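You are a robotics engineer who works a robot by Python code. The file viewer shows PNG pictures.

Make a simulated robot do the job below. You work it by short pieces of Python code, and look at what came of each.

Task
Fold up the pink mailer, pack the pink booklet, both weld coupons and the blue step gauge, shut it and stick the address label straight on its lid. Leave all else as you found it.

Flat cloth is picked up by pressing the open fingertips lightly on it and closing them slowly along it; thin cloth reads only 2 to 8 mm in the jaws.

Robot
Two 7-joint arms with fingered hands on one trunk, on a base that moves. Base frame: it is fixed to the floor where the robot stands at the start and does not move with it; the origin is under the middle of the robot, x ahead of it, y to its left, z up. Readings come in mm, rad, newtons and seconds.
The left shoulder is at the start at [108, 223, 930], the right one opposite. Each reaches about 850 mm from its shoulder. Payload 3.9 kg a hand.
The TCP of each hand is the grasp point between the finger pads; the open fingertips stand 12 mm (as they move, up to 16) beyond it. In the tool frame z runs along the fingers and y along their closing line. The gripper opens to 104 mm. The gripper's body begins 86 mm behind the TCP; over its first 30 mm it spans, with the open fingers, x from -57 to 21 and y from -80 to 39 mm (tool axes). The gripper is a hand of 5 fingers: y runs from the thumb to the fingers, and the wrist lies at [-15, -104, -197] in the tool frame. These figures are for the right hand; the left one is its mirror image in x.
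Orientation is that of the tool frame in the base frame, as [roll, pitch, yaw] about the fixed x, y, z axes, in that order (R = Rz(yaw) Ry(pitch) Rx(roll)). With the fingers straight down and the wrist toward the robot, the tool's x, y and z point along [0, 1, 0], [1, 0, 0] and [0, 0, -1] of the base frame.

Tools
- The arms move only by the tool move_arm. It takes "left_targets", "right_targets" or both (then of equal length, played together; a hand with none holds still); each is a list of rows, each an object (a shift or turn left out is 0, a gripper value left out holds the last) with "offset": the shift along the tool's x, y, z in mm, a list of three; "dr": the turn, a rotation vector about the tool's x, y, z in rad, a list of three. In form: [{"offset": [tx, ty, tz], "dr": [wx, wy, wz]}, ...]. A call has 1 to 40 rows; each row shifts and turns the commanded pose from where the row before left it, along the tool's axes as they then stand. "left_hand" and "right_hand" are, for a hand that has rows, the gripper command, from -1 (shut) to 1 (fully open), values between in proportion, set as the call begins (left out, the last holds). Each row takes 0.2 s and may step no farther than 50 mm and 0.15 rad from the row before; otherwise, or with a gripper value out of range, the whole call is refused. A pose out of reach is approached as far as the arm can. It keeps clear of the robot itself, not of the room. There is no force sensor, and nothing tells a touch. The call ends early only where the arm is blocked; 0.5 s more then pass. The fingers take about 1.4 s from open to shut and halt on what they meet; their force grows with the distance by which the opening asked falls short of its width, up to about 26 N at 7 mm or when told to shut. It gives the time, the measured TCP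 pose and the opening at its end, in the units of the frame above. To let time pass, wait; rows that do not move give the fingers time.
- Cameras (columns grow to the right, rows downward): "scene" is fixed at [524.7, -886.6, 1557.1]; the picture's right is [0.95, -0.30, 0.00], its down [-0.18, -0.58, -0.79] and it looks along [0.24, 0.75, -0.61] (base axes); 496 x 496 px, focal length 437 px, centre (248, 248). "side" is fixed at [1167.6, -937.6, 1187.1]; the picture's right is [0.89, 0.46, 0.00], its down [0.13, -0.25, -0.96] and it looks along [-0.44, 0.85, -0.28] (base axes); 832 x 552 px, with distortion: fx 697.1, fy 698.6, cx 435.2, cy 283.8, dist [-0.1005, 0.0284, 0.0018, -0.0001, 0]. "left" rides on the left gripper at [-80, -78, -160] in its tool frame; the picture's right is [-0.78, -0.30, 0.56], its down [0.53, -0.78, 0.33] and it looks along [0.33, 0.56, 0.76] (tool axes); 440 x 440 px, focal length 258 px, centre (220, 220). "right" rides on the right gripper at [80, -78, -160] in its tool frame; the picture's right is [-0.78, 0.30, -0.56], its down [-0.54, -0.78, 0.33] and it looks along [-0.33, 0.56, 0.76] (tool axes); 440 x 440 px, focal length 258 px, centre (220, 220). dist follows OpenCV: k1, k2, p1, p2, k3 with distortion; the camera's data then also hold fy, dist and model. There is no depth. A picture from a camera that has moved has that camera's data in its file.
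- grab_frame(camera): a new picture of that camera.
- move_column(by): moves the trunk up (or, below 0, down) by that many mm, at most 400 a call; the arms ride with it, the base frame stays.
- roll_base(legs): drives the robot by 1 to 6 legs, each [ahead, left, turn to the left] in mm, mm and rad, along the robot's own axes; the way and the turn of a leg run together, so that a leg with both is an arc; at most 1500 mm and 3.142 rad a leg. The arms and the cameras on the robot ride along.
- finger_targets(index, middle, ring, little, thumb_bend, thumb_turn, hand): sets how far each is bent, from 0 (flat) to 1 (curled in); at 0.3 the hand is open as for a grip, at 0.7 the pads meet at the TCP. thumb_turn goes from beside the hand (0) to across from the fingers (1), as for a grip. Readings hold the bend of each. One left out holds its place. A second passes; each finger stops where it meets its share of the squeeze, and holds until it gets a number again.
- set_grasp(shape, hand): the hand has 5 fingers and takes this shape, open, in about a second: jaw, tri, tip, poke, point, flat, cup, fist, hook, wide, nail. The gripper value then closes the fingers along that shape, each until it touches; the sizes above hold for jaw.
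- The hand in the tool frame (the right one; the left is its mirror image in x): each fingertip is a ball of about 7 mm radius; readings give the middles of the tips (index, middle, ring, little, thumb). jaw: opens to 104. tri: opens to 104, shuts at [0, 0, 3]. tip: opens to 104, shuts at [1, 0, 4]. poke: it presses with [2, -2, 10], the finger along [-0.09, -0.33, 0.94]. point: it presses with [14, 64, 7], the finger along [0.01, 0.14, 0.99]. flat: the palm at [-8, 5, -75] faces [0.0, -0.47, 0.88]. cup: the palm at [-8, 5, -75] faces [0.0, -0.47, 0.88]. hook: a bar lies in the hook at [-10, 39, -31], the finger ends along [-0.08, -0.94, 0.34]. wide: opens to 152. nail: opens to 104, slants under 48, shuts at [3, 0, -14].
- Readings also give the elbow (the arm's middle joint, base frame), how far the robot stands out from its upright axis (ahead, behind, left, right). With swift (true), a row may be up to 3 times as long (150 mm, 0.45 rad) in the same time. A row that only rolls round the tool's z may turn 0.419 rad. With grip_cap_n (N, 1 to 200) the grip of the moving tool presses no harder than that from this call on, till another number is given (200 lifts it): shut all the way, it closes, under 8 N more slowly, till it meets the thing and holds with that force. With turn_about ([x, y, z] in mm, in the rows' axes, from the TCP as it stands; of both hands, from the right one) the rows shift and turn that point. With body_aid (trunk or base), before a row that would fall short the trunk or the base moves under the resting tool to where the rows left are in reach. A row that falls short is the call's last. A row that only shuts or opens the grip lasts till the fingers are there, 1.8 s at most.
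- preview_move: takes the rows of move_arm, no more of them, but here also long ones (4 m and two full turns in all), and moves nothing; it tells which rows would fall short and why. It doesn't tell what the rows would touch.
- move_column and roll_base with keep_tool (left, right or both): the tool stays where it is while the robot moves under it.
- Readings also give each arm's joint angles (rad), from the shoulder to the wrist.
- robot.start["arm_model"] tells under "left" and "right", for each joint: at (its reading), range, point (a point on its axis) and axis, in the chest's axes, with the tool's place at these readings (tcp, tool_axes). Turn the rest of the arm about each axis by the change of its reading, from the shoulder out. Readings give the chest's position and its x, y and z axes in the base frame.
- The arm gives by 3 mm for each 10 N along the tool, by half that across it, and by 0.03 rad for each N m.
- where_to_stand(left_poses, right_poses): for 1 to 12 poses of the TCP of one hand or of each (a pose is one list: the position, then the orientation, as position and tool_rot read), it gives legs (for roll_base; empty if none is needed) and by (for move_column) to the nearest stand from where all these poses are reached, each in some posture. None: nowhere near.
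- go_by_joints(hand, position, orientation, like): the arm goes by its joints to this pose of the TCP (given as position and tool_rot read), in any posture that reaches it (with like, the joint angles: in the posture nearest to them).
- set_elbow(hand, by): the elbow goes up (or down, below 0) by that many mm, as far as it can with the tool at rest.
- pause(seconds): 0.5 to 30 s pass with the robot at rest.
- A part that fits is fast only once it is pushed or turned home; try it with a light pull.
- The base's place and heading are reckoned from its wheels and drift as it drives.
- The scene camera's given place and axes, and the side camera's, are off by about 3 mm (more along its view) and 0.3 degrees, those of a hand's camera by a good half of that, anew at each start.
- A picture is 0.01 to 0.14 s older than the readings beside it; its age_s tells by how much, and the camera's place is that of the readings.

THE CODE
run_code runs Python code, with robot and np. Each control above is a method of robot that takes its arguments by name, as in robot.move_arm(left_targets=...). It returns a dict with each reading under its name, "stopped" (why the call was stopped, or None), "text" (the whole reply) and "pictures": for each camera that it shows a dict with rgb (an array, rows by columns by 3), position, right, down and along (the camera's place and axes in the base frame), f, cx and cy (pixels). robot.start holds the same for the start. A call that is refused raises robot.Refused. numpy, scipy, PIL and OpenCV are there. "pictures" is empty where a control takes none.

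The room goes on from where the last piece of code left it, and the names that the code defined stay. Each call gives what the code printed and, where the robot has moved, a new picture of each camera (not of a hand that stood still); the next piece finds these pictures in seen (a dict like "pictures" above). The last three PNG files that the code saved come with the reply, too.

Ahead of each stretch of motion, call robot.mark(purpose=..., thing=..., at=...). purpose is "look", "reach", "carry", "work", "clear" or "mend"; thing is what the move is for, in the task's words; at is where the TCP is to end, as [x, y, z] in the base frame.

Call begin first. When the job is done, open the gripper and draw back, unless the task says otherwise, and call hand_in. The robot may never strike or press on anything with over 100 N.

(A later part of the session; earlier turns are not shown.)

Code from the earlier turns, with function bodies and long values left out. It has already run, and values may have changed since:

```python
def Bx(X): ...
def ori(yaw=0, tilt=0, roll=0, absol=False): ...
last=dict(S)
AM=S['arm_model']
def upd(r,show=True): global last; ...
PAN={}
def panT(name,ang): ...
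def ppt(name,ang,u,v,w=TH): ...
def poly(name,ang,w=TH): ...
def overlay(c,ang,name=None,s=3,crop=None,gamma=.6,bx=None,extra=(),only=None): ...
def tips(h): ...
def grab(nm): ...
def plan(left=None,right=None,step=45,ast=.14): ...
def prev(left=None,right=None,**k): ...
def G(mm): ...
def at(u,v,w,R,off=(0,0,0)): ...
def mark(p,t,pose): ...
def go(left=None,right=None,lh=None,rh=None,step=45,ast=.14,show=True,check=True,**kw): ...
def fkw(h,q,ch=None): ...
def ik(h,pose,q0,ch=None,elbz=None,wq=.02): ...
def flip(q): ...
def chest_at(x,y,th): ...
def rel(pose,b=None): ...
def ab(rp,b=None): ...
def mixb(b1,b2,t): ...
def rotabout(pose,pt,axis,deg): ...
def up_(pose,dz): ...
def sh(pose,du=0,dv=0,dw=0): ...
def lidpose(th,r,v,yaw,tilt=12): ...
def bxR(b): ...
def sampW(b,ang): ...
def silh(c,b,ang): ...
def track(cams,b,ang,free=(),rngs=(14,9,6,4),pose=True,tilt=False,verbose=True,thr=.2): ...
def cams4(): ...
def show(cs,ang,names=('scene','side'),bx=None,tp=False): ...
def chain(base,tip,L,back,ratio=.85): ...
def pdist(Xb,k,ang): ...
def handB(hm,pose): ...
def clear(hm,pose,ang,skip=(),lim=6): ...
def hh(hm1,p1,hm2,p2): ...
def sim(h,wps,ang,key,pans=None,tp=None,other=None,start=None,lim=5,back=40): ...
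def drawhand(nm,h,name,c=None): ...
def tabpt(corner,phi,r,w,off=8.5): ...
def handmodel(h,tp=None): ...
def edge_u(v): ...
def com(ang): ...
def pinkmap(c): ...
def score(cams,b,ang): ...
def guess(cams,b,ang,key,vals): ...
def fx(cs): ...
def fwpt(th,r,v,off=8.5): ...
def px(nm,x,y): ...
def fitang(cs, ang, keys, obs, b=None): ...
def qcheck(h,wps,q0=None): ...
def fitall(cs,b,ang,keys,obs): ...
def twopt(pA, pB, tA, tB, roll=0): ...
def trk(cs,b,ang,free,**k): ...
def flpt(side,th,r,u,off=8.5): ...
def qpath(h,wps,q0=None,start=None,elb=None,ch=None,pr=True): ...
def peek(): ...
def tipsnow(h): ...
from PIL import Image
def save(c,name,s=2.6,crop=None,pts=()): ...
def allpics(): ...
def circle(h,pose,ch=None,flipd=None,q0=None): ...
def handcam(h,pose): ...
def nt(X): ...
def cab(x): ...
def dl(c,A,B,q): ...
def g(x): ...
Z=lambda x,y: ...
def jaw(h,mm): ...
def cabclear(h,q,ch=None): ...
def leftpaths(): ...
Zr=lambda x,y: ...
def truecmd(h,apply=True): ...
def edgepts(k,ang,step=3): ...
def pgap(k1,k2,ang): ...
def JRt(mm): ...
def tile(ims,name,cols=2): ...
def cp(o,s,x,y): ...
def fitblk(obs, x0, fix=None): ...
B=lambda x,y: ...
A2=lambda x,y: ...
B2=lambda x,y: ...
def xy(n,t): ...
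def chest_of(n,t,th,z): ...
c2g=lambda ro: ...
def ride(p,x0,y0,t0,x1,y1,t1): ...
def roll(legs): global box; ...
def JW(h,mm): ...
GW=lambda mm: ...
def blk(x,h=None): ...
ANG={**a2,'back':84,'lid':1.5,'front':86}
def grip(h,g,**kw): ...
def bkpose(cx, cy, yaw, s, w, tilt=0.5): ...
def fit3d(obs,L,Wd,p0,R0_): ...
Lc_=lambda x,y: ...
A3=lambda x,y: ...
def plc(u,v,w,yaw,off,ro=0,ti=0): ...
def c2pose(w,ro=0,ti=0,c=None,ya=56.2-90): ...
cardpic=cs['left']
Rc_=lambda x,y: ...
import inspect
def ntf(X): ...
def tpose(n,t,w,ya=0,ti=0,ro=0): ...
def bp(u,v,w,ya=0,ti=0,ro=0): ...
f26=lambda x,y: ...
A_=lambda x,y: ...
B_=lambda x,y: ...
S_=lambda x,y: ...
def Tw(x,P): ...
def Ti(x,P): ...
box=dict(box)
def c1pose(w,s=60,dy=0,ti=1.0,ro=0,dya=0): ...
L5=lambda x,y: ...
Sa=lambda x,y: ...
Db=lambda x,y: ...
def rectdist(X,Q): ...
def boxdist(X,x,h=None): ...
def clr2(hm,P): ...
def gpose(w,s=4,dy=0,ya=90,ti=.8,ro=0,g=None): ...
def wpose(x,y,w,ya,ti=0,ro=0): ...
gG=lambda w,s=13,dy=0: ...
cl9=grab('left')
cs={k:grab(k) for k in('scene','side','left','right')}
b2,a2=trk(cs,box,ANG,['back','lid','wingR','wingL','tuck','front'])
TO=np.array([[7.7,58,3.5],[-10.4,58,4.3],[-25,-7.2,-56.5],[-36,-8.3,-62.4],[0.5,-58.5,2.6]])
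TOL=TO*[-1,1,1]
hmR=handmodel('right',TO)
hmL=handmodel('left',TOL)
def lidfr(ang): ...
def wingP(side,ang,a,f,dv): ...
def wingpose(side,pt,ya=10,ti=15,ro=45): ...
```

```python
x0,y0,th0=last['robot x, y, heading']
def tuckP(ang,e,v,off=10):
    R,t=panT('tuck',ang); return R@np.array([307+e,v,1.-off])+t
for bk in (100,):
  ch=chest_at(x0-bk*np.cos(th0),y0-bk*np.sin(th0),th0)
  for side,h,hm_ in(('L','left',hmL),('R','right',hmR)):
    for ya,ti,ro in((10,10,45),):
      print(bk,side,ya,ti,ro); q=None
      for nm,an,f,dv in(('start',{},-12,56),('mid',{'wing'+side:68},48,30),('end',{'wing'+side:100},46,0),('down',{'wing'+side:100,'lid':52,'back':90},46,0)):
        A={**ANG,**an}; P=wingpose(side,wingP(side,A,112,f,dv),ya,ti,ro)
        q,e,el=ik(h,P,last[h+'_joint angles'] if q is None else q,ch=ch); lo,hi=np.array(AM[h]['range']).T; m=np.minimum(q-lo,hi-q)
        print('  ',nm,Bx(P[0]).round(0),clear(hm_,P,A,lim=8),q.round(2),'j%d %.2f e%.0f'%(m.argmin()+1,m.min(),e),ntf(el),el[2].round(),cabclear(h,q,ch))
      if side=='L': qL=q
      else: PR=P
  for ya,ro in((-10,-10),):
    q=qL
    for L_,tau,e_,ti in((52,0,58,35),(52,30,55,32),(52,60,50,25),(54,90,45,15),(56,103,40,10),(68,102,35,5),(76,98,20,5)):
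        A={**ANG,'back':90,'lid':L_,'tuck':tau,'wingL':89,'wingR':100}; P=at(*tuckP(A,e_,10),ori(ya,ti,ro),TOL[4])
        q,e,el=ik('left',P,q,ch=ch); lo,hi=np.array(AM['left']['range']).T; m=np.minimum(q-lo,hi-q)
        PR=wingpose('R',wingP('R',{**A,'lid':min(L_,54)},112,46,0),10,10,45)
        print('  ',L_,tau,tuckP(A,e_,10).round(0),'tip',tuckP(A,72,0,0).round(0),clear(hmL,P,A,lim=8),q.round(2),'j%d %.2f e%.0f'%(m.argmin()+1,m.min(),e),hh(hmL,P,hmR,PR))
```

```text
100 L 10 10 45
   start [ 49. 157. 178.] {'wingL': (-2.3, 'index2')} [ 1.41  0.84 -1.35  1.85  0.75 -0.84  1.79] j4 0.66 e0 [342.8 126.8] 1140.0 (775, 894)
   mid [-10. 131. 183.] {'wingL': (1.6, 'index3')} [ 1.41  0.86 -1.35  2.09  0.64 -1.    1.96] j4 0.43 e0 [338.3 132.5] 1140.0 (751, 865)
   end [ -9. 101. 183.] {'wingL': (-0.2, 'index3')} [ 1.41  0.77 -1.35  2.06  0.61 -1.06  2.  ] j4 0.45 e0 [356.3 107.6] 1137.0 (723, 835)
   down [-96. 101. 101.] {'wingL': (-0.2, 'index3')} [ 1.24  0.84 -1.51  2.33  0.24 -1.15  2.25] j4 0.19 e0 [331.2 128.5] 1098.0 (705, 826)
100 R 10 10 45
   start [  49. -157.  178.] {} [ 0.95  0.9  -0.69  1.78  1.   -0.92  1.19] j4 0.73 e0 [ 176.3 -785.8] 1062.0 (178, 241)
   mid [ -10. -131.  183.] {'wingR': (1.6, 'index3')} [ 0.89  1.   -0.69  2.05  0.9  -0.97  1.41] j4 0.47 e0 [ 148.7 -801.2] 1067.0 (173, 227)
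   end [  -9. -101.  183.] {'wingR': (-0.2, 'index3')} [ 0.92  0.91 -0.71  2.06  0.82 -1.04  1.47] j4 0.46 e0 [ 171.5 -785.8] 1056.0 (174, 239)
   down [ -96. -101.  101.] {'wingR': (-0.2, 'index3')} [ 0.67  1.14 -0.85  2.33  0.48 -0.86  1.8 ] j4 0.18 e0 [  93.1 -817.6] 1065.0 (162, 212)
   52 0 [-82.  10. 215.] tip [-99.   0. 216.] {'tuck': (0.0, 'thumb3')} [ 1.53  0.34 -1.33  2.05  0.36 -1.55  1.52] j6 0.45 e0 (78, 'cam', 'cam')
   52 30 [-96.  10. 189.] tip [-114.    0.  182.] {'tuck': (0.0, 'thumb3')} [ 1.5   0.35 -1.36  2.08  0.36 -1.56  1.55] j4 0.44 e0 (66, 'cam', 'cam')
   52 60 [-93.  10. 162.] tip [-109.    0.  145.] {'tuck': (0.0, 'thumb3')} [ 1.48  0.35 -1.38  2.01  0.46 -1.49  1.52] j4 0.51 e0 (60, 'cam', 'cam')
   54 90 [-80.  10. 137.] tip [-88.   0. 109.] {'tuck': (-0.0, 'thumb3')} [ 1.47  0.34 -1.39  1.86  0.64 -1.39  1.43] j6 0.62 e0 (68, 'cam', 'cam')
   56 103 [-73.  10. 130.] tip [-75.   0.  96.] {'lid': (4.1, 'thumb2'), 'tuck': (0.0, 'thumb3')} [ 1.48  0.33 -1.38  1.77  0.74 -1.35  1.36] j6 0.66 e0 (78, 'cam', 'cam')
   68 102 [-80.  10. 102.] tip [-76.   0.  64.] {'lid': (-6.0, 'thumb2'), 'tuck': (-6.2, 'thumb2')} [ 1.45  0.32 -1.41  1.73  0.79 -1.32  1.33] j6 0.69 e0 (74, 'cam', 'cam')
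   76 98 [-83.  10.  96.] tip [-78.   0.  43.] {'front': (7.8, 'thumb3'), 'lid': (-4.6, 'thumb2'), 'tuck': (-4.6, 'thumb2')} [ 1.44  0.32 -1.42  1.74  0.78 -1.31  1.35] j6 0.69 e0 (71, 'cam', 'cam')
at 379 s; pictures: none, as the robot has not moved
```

```python
preL=wingpose('L',wingP('L',ANG,112,-18,98),0,10,45); preR=wingpose('R',wingP('R',{**ANG},112,-14,98),0,10,45)
print(Bx(preL[0]),Bx(preR[0]))
wl_=[bp(-5,10,80,0,2,-8),bp(-8,25,124,0,5,-10),bp(-12,125,150,0,7,-22),bp(-2,208,170,0,9,-38),preL]
wr_=[None,None,bp(-5,-246,160,0,8,15),bp(25,-228,172,0,9,35),preR]
qpath('left',wl_); qpath('right',wr_[2:])
pl=plan(left=wl_,right=wr_,step=20); hm0=handmodel('left')
for i,(P,Q) in enumerate(zip(pl['left'],pl['right'])):
    c_=clear(hm0 if Bx(P[0])[2]<123 else hmL,P,ANG,lim=10); d_=clear(hmR,Q,ANG,lim=10)
    if c_ or d_: print(Bx(P[0]).round(0),c_,Bx(Q[0]).round(0),d_)
prev(left=wl_,right=wr_);
```

```text
[ 54.5540041  208.76030443 177.69152359] [  50.56633477 -208.76030443  178.00535998]
0 [ 1.36  0.29 -1.43  1.98  0.69 -1.64  1.64] elb [ 498.   90. 1107.] j6 0.37 e0
1 [ 1.42  0.34 -1.37  2.07  0.73 -1.68  1.65] elb [ 494.  107. 1126.] j6 0.32 e0
2 [ 1.4   0.81 -1.29  2.32  0.8  -1.38  1.66] elb [ 400.  226. 1138.] j4 0.19 e0
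3 [ 1.35  1.25 -1.29  2.33  0.93 -0.83  1.58] elb [ 271.  288. 1156.] j4 0.19 e0
4 [ 1.34  1.18 -1.3   2.12  1.   -0.67  1.52] elb [ 293.  282. 1149.] j4 0.39 e0
0 [ 0.8   1.4  -0.58  2.2   1.19 -1.07  0.89] elb [ 376. -781. 1143.] j4 0.31 e0
1 [ 0.76  1.4  -0.61  2.05  1.43 -0.78  0.87] elb [ 375. -781. 1139.] j4 0.46 e0
2 [ 0.77  1.31 -0.63  1.97  1.5  -0.69  0.88] elb [ 393. -771. 1119.] j4 0.54 e0
11 rows: every row is in reach
left fingertips at the last pose, as now bent (base frame): [[715.0, -23.0, 1065.0], [714.0, -10.0, 1052.0], [656.0, 28.0, 1077.0], [652.0, 40.0, 1074.0], [650.0, -35.0, 1051.0]]
right fingertips at the last pose, as now bent (base frame): [[781.0, -425.0, 1065.0], [783.0, -438.0, 1052.0], [737.0, -493.0, 1076.0], [737.0, -506.0, 1073.0], [706.0, -436.0, 1049.0]]
at 379 s; pictures: scene, side
```

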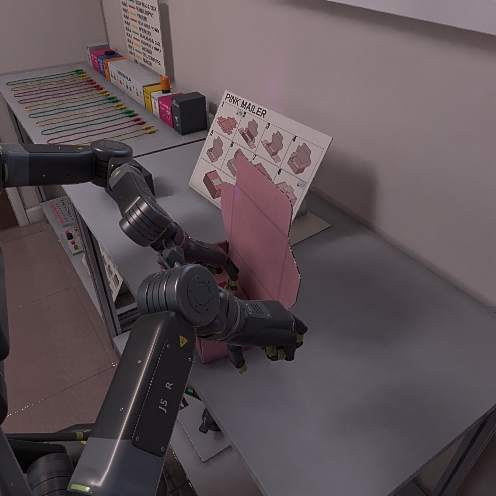

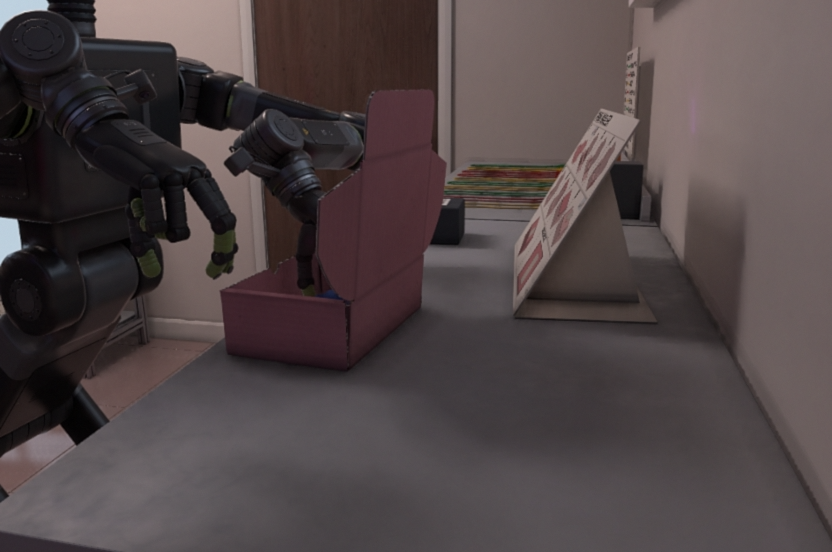

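```python
go(left=wl_[:2],show=False)
mark('reach','pink mailer',preL)
go(left=wl_[2:],right=wr_[2:],lh=1,rh=1)
r=robot.roll_base(legs=[[-110,0,0]],keep_tool='both'); upd(r)
print(last['robot x, y, heading']); truecmd('left'); truecmd('right')
print(last['left_fingertips'],last['right_fingertips'])
cs=cams4()
show(cs,ANG,('scene','left','right'),tp=True)
```

```text
t 382.7 stopped: None
left box [ 54.6 209.2 177.2] err(box) [ 0.1  0.4 -0.5] rot 0.5 w 100.9 q [ 1.14  1.14 -1.04  2.14  0.99 -0.77  1.47] elb [ 296.  280. 1122.]
right box [  50.4 -208.2  176.7] err(box) [-0.2  0.6 -1.3] rot 0.6 w 99.1 q [ 0.66  1.28 -0.5   1.98  1.48 -0.74  0.85] elb [ 395. -765. 1106.]
t 385.7 stopped: None
left box [ 54.6 210.4 175.7] err(box) [ 0.1  1.6 -2. ] rot 0.5 w 100.9 q [ 1.25  0.9  -1.1   1.7   1.16 -0.74  1.17] elb [ 262.  230. 1113.]
right box [  51.  -207.5  178. ] err(box) [ 0.4  1.3 -0. ] rot 0.4 w 99.1 q [ 0.95  0.92 -0.59  1.54  1.43 -0.92  0.63] elb [ 372. -711. 1063.]
[107.7, -265.5, 0.151]
left true cmd - mine [-1.7  2.3 -0.2]
right true cmd - mine [-2.   1.8 -0.2]
[[-8.0, 57.2, 3.7], [9.3, 59.2, 3.7], [24.5, -6.9, -54.8], [36.2, -9.0, -61.8], [0.0, -59.3, 2.1]] [[10.3, 59.1, 3.2], [-8.9, 58.6, 3.6], [-25.5, -6.7, -54.8], [-35.9, -7.6, -61.9], [0.3, -58.6, 1.7]]
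at 386 s; pictures: scene, right, left, side, a.png, b.png, c.png
```

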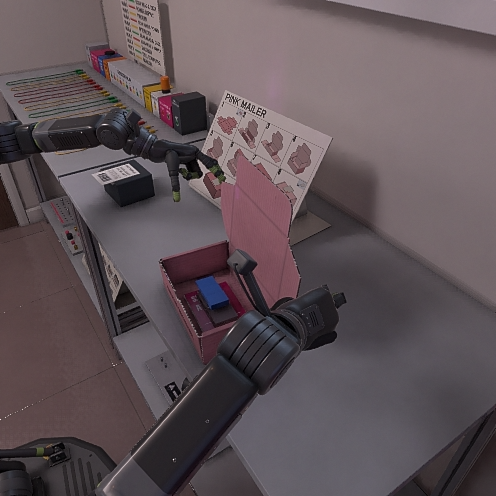

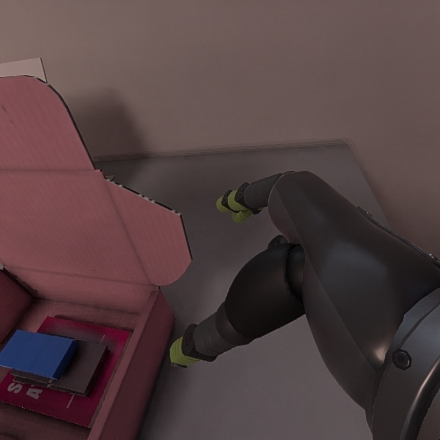

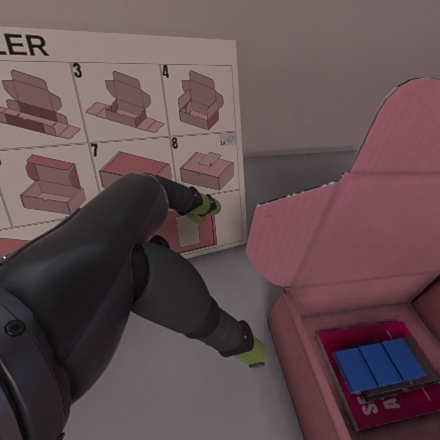

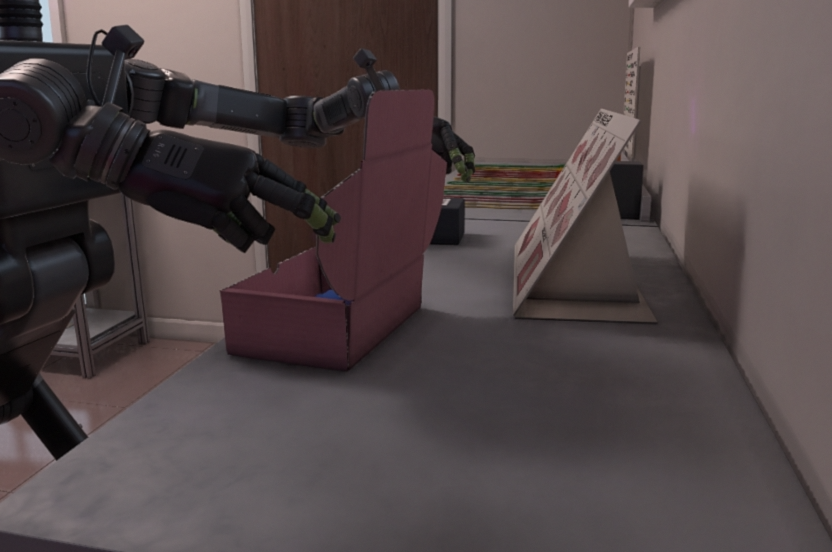

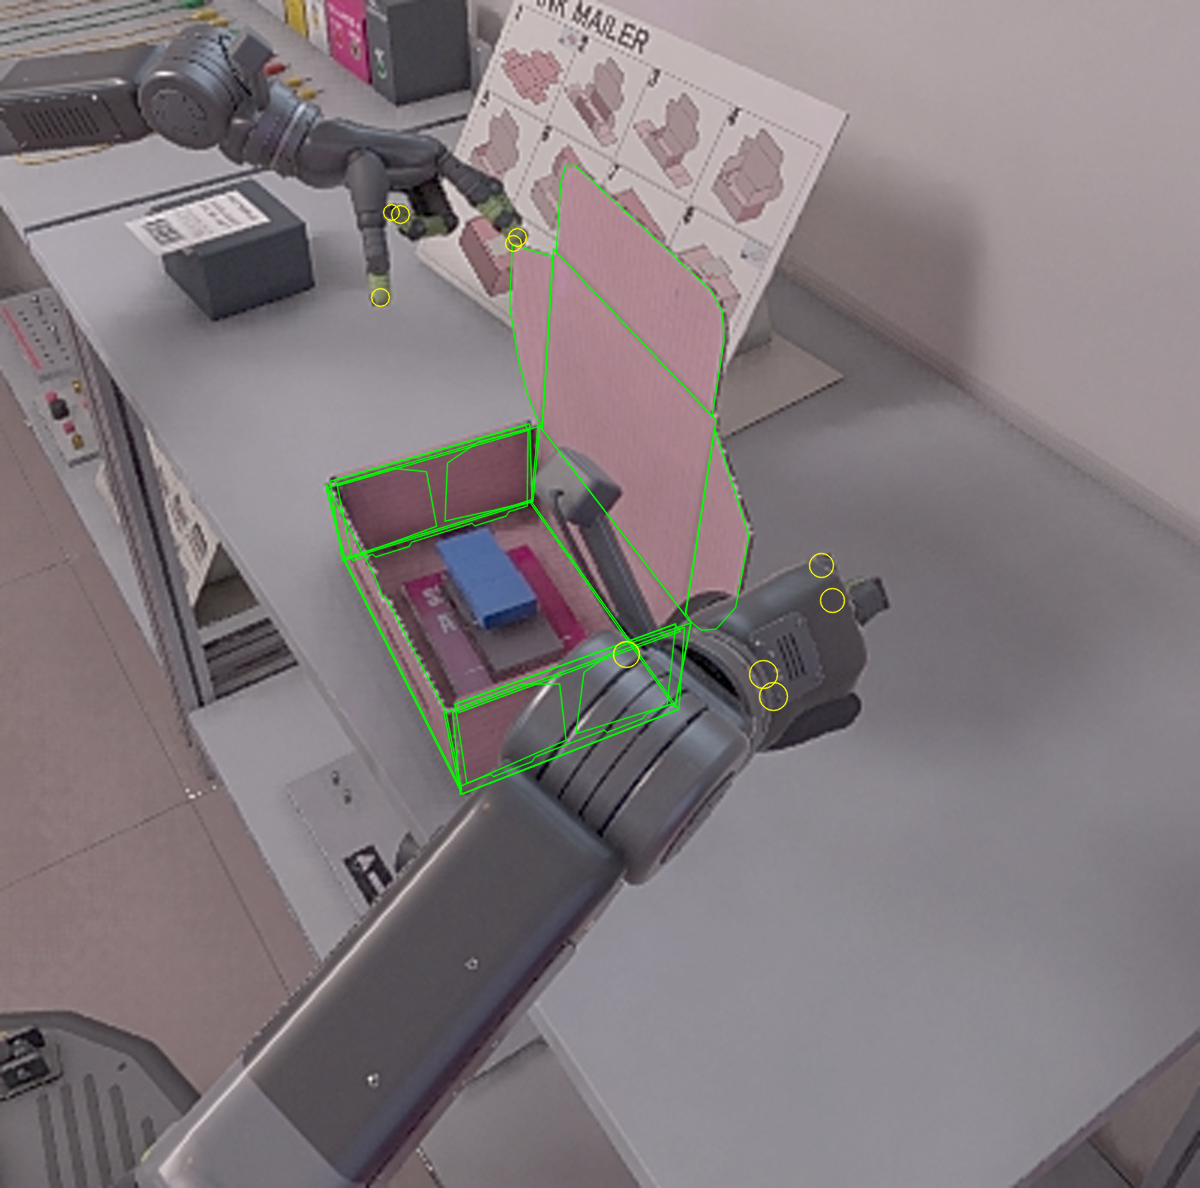

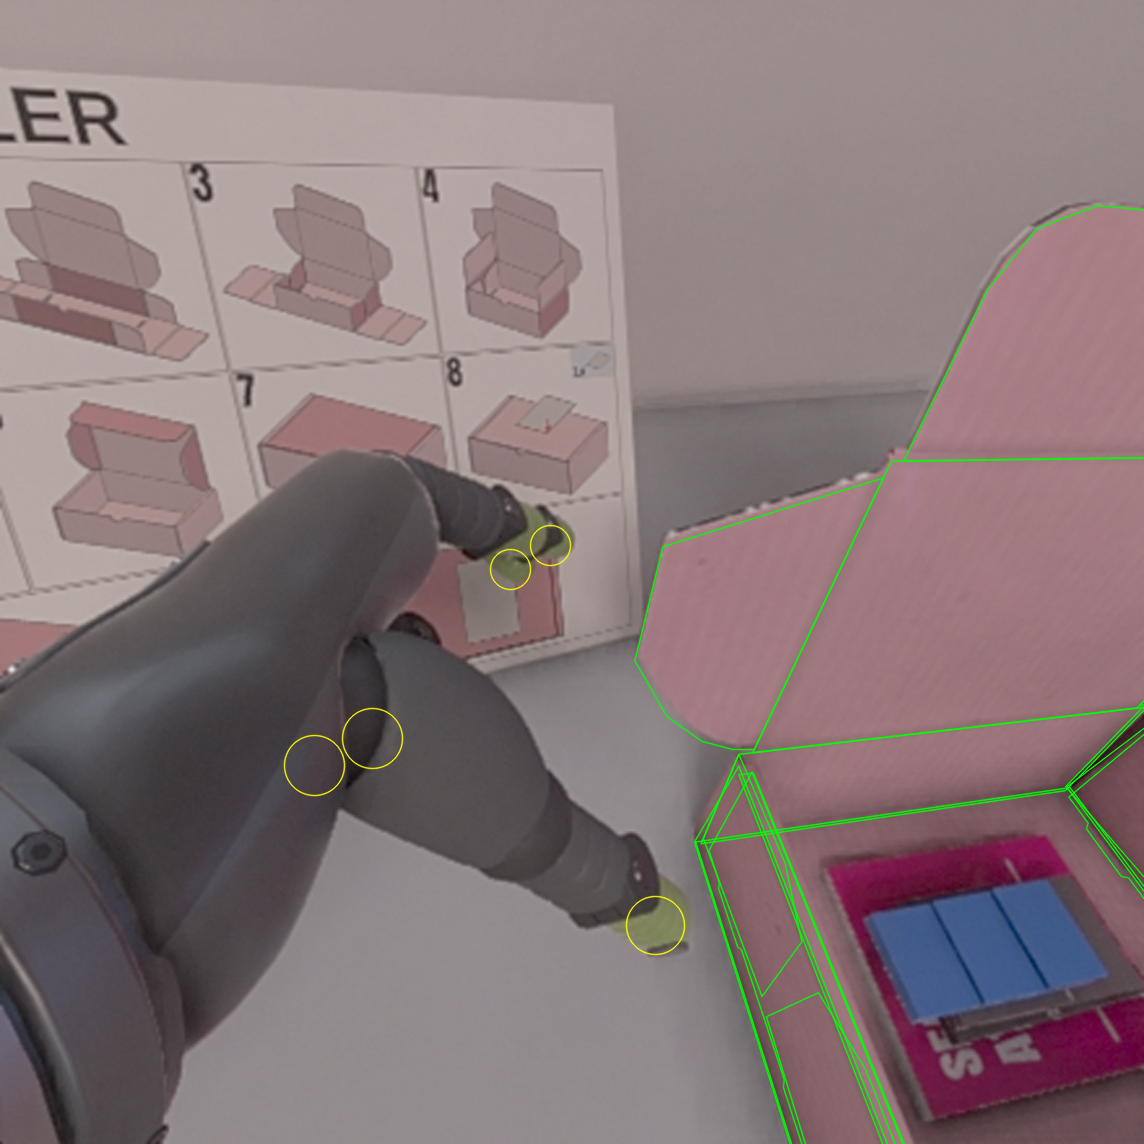

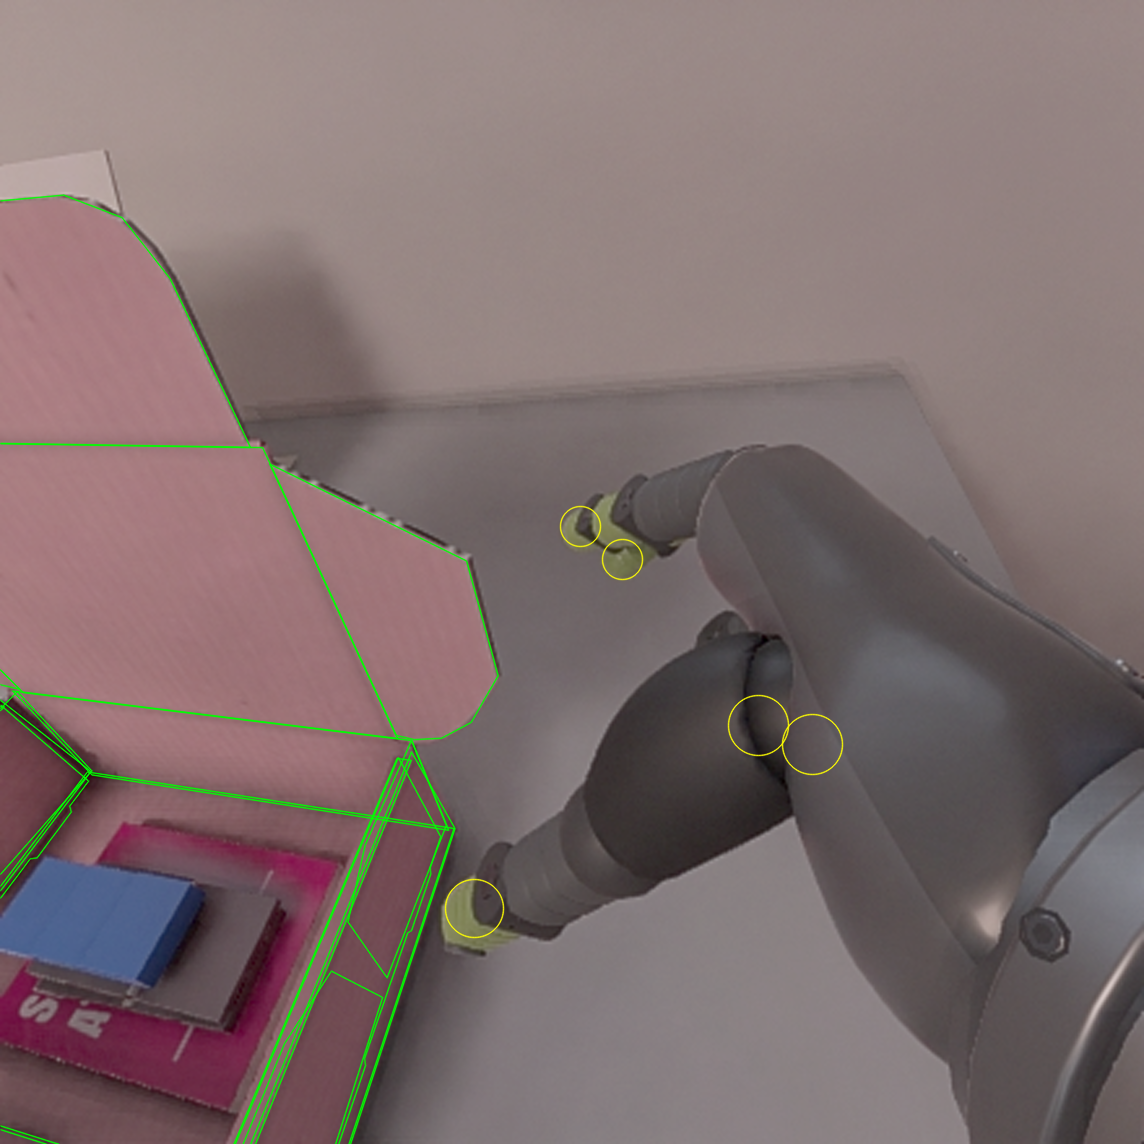

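```python
cardpic2=cs['left']
TO[0]=[9.5,58.8,3.3]; TOL[0]=[-8.2,58,3.7]; hmR=handmodel('right',TO); hmL=handmodel('left',TOL)
A0=dict(ANG); A0['back']=85; A0['lid']=1.0
WL=lambda f,dv,ya=0,ti=6,a=112,A=None: wingpose('L',wingP('L',A or A0,a,f,dv),ya,ti,45)
WR=lambda f,dv,ya=0,ti=6,a=112,A=None: wingpose('R',wingP('R',A or A0,a,f,dv),ya,ti,45)
wl_=[WL(-18,72),WL(-10,57),WL(10,56),WL(28,51,2),WL(42,42,5),WL(48,32,7)]
wr_=[WR(-12,74),WR(-6,58)]
sim('left',wl_,A0,'wingL',tp=TOL); sim('right',wr_,A0,'wingR',tp=TO)
mark('work','pink mailer',wl_[-1])
go(left=wl_,right=wr_,step=[30,22,12,12,12,12])
cs=cams4()
b2,a2=trk(cs,box,{**A0,'wingL':62,'lid':8},['back','lid','wingR','wingL','tuck'])
show(cs,a2,('scene','left','side'),bx=b2,tp=True)
```

```text
0 wingL 0.019754893806071205 (np.float64(10.3), 'wingL', 'index3') {} 
1 wingL 1.0197548938060712 (np.float64(0.3), 'wingL', 'index2') {} 
2 wingL 18.519754893806073 (np.float64(0.1), 'wingL', 'index3') {} 
3 wingL 37.01975489380607 (np.float64(0.2), 'wingL', 'index3') {} 
4 wingL 53.01975489380607 (np.float64(0.1), 'wingL', 'index3') {} 
5 wingL 64.51975489380607 (np.float64(0.0), 'wingL', 'index3') {} 
0 wingR 11.903639436697283 (np.float64(18.9), 'wingR', 'index3') {} 
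1 wingR 11.903639436697283 (np.float64(9.3), 'wingR', 'index2') {} 
t 388.8 stopped: None
left box [-11.2 137.8 184.2] err(box) [ 2.8 -1.2 -1.1] rot 0.5 w 101.0 q [ 1.24  0.83 -1.1   2.    0.83 -1.    1.65] elb [ 276.  216. 1108.]
right box [  38.8 -173.4  180.2] err(box) [-0.4 -0.7 -0.1] rot 0.2 w 99.1 q [ 0.98  0.89 -0.62  1.58  1.41 -0.98  0.7 ] elb [ 381. -703. 1072.]
track n 188 med 0.25 pose [ 661.3 -239.2    9. ] tilt  {'back': (87.4, 0.7), 'lid': (11.0, 1.5), 'wingR': (11.9, 25.0), 'wingL': (25.6, 1.7), 'tuck': (-10.1, 3.8)}
at 389 s; pictures: scene, right, left, side, a.png, b.png, c.png
```

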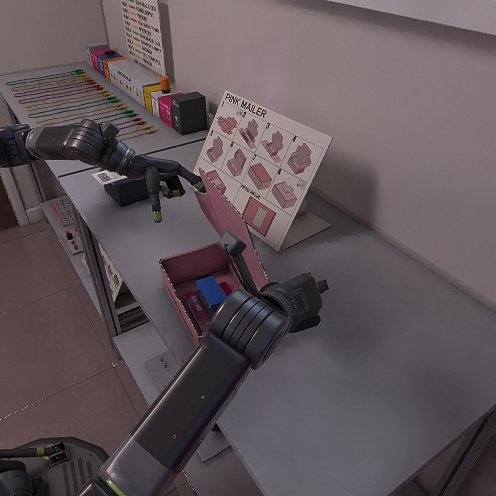

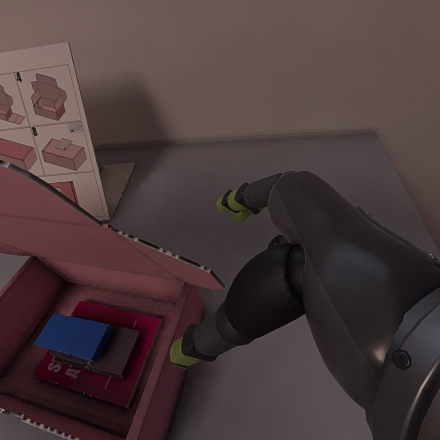

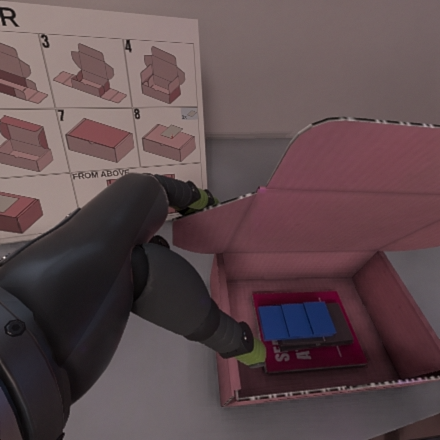

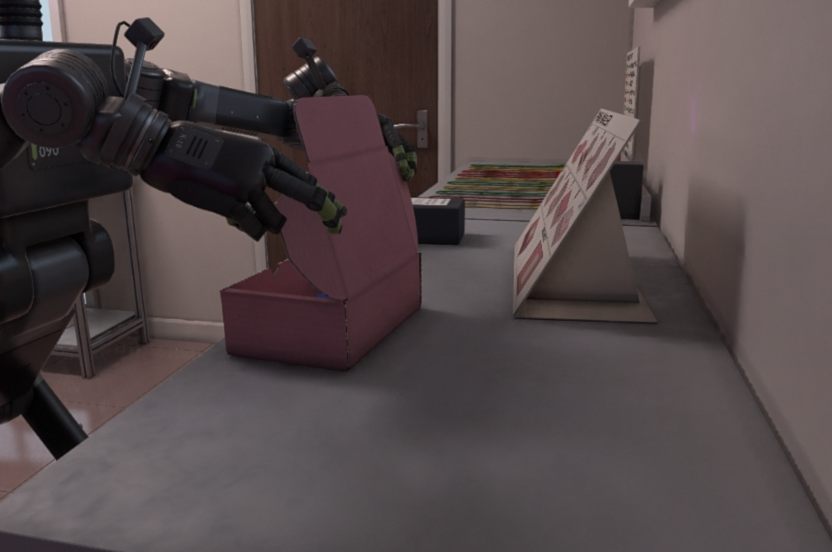

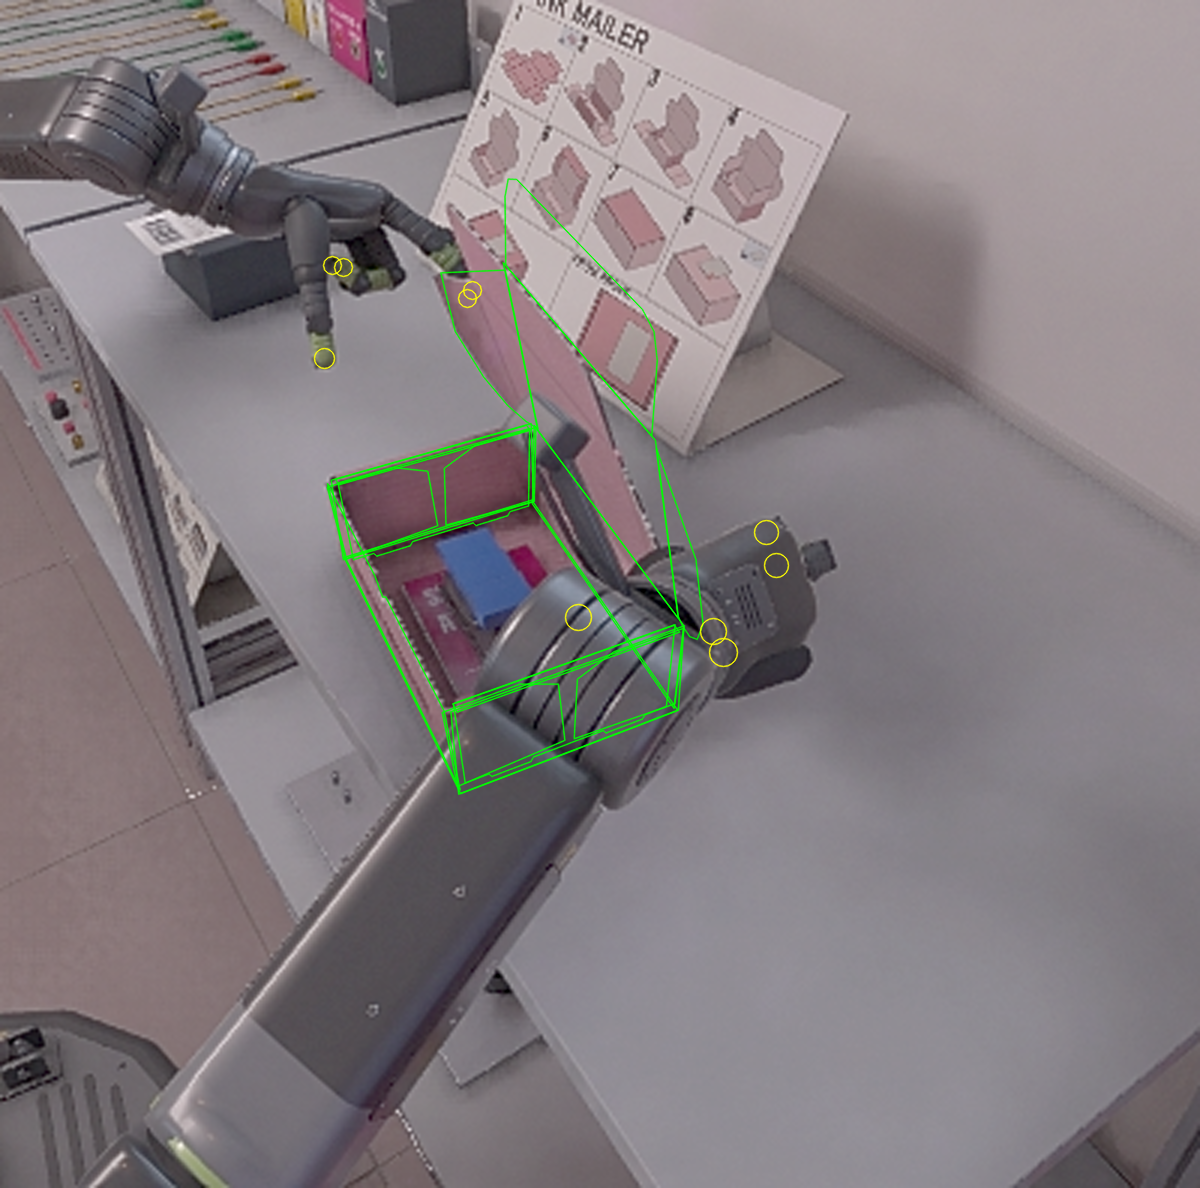

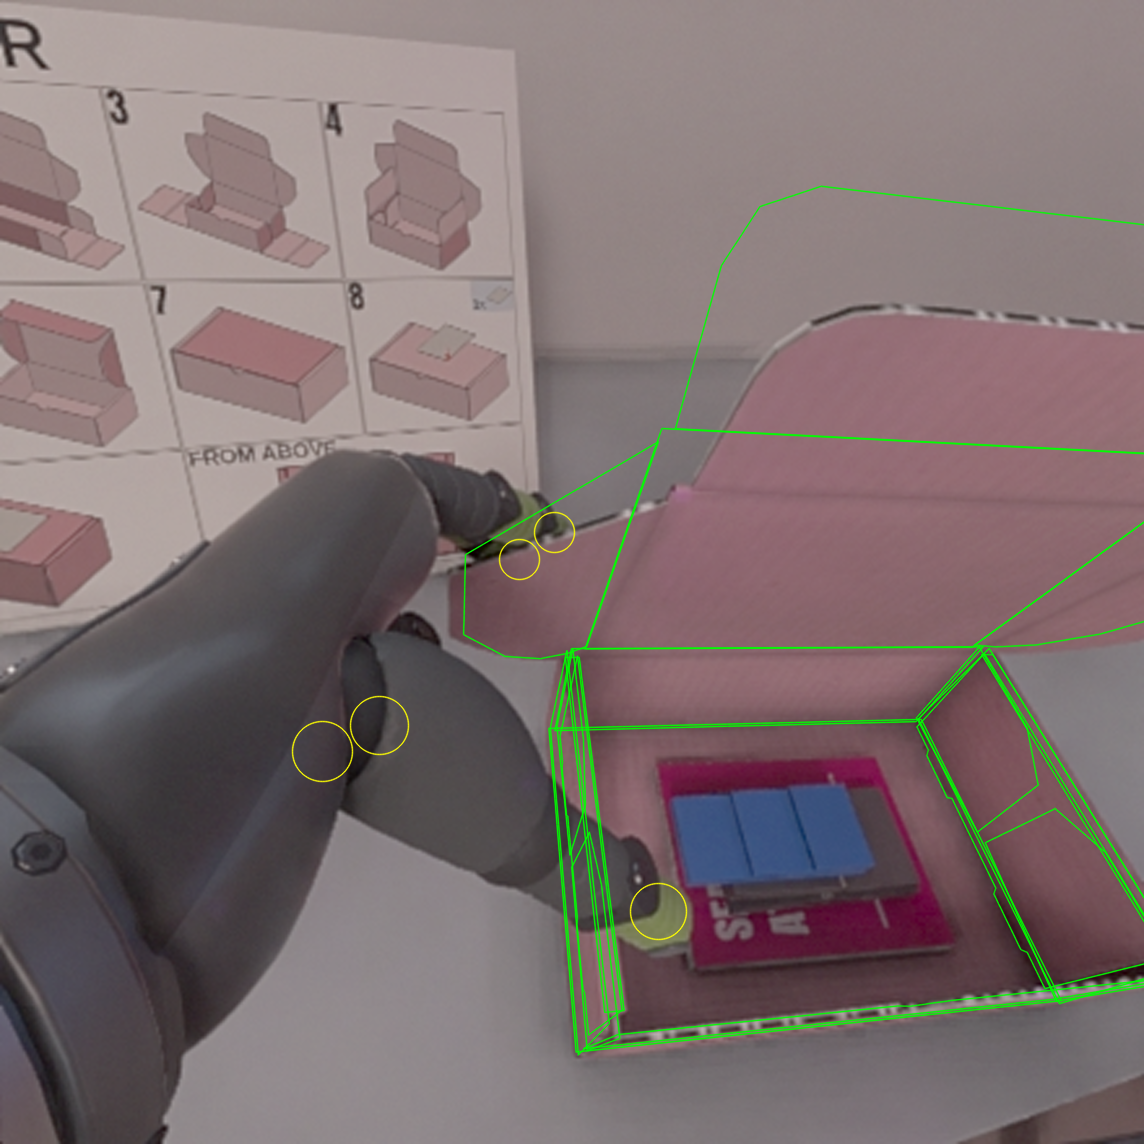

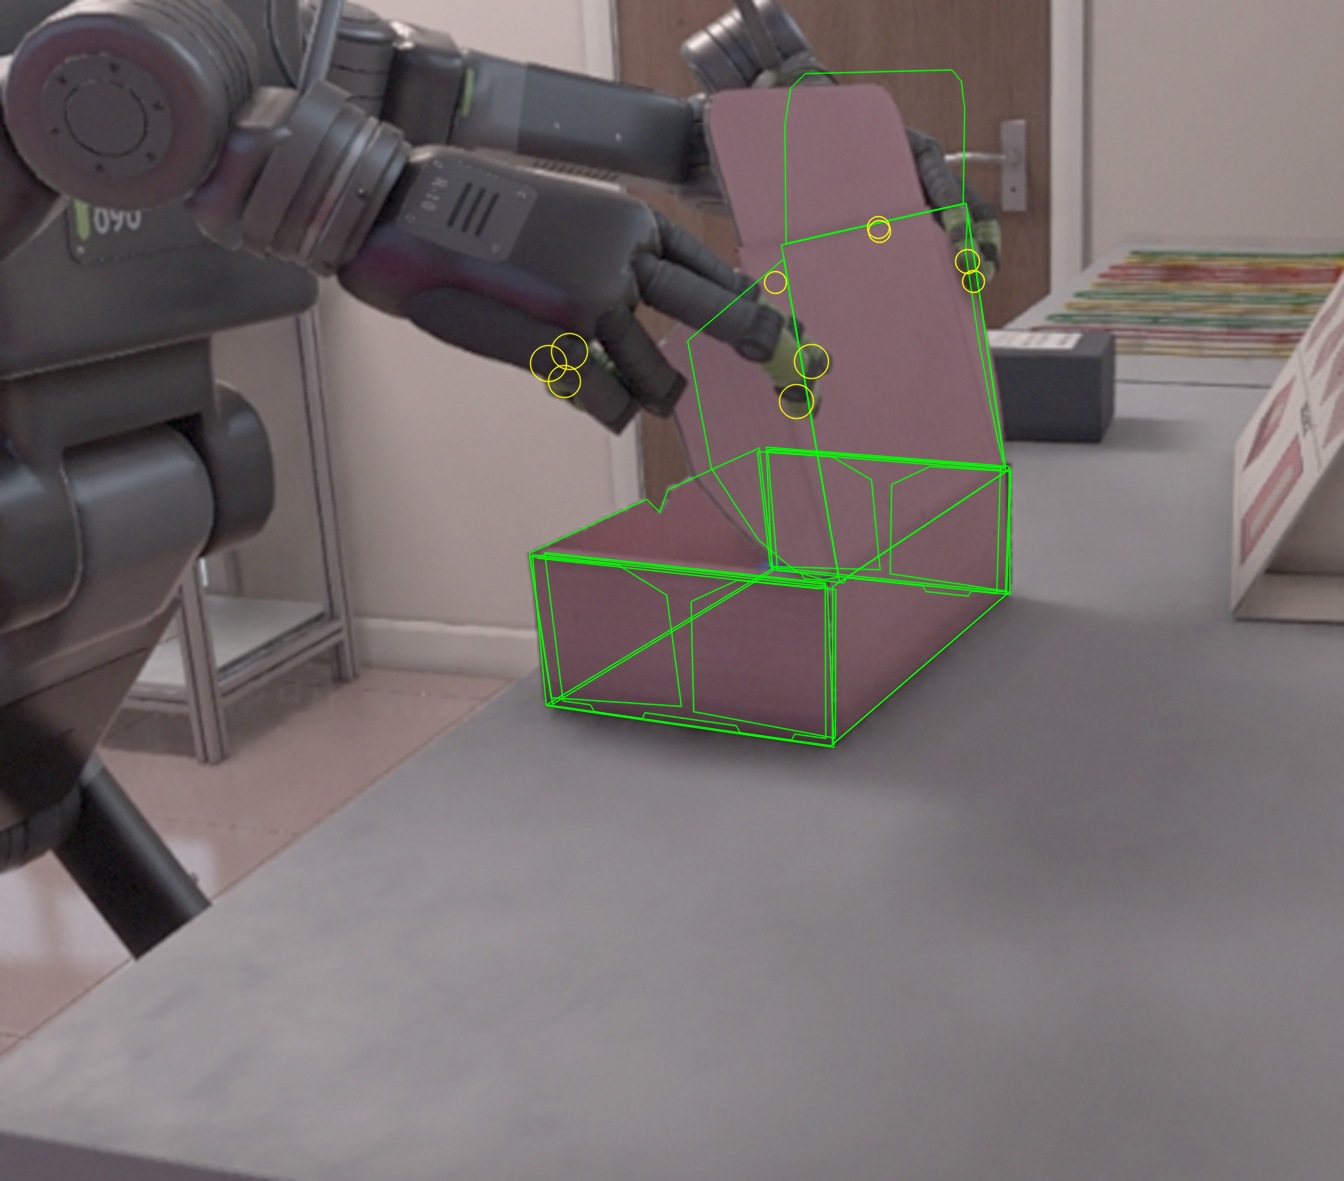

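```python
b2,a2=trk(cs,box,{**A0,'wingL':10,'lid':19,'back':88},['back','lid','wingR','wingL','tuck'])
show(cs,a2,('right','left','side'),bx=b2,tp=True)
print(Bx(tips('left')).round(0),Bx(tips('right')).round(0))
```

```text
track n 231 med 0.27 pose [ 661.1 -238.8    8.9] tilt  {'back': (88.0, 0.5), 'lid': (18.6, 0.9), 'wingR': (11.9, 25.0), 'wingL': (15.0, 1.0), 'tuck': (1.5, 1.3)}
[[ 47. 141. 193.]
 [ 47. 152. 180.]
 [-31. 191. 205.]
 [-35. 204. 202.]
 [-69. 124. 179.]] [[  98. -168.  190.]
 [  97. -181.  176.]
 [  27. -230.  200.]
 [  25. -242.  198.]
 [ -19. -168.  175.]]
at 389 s; pictures: a.png, b.png, c.png
```

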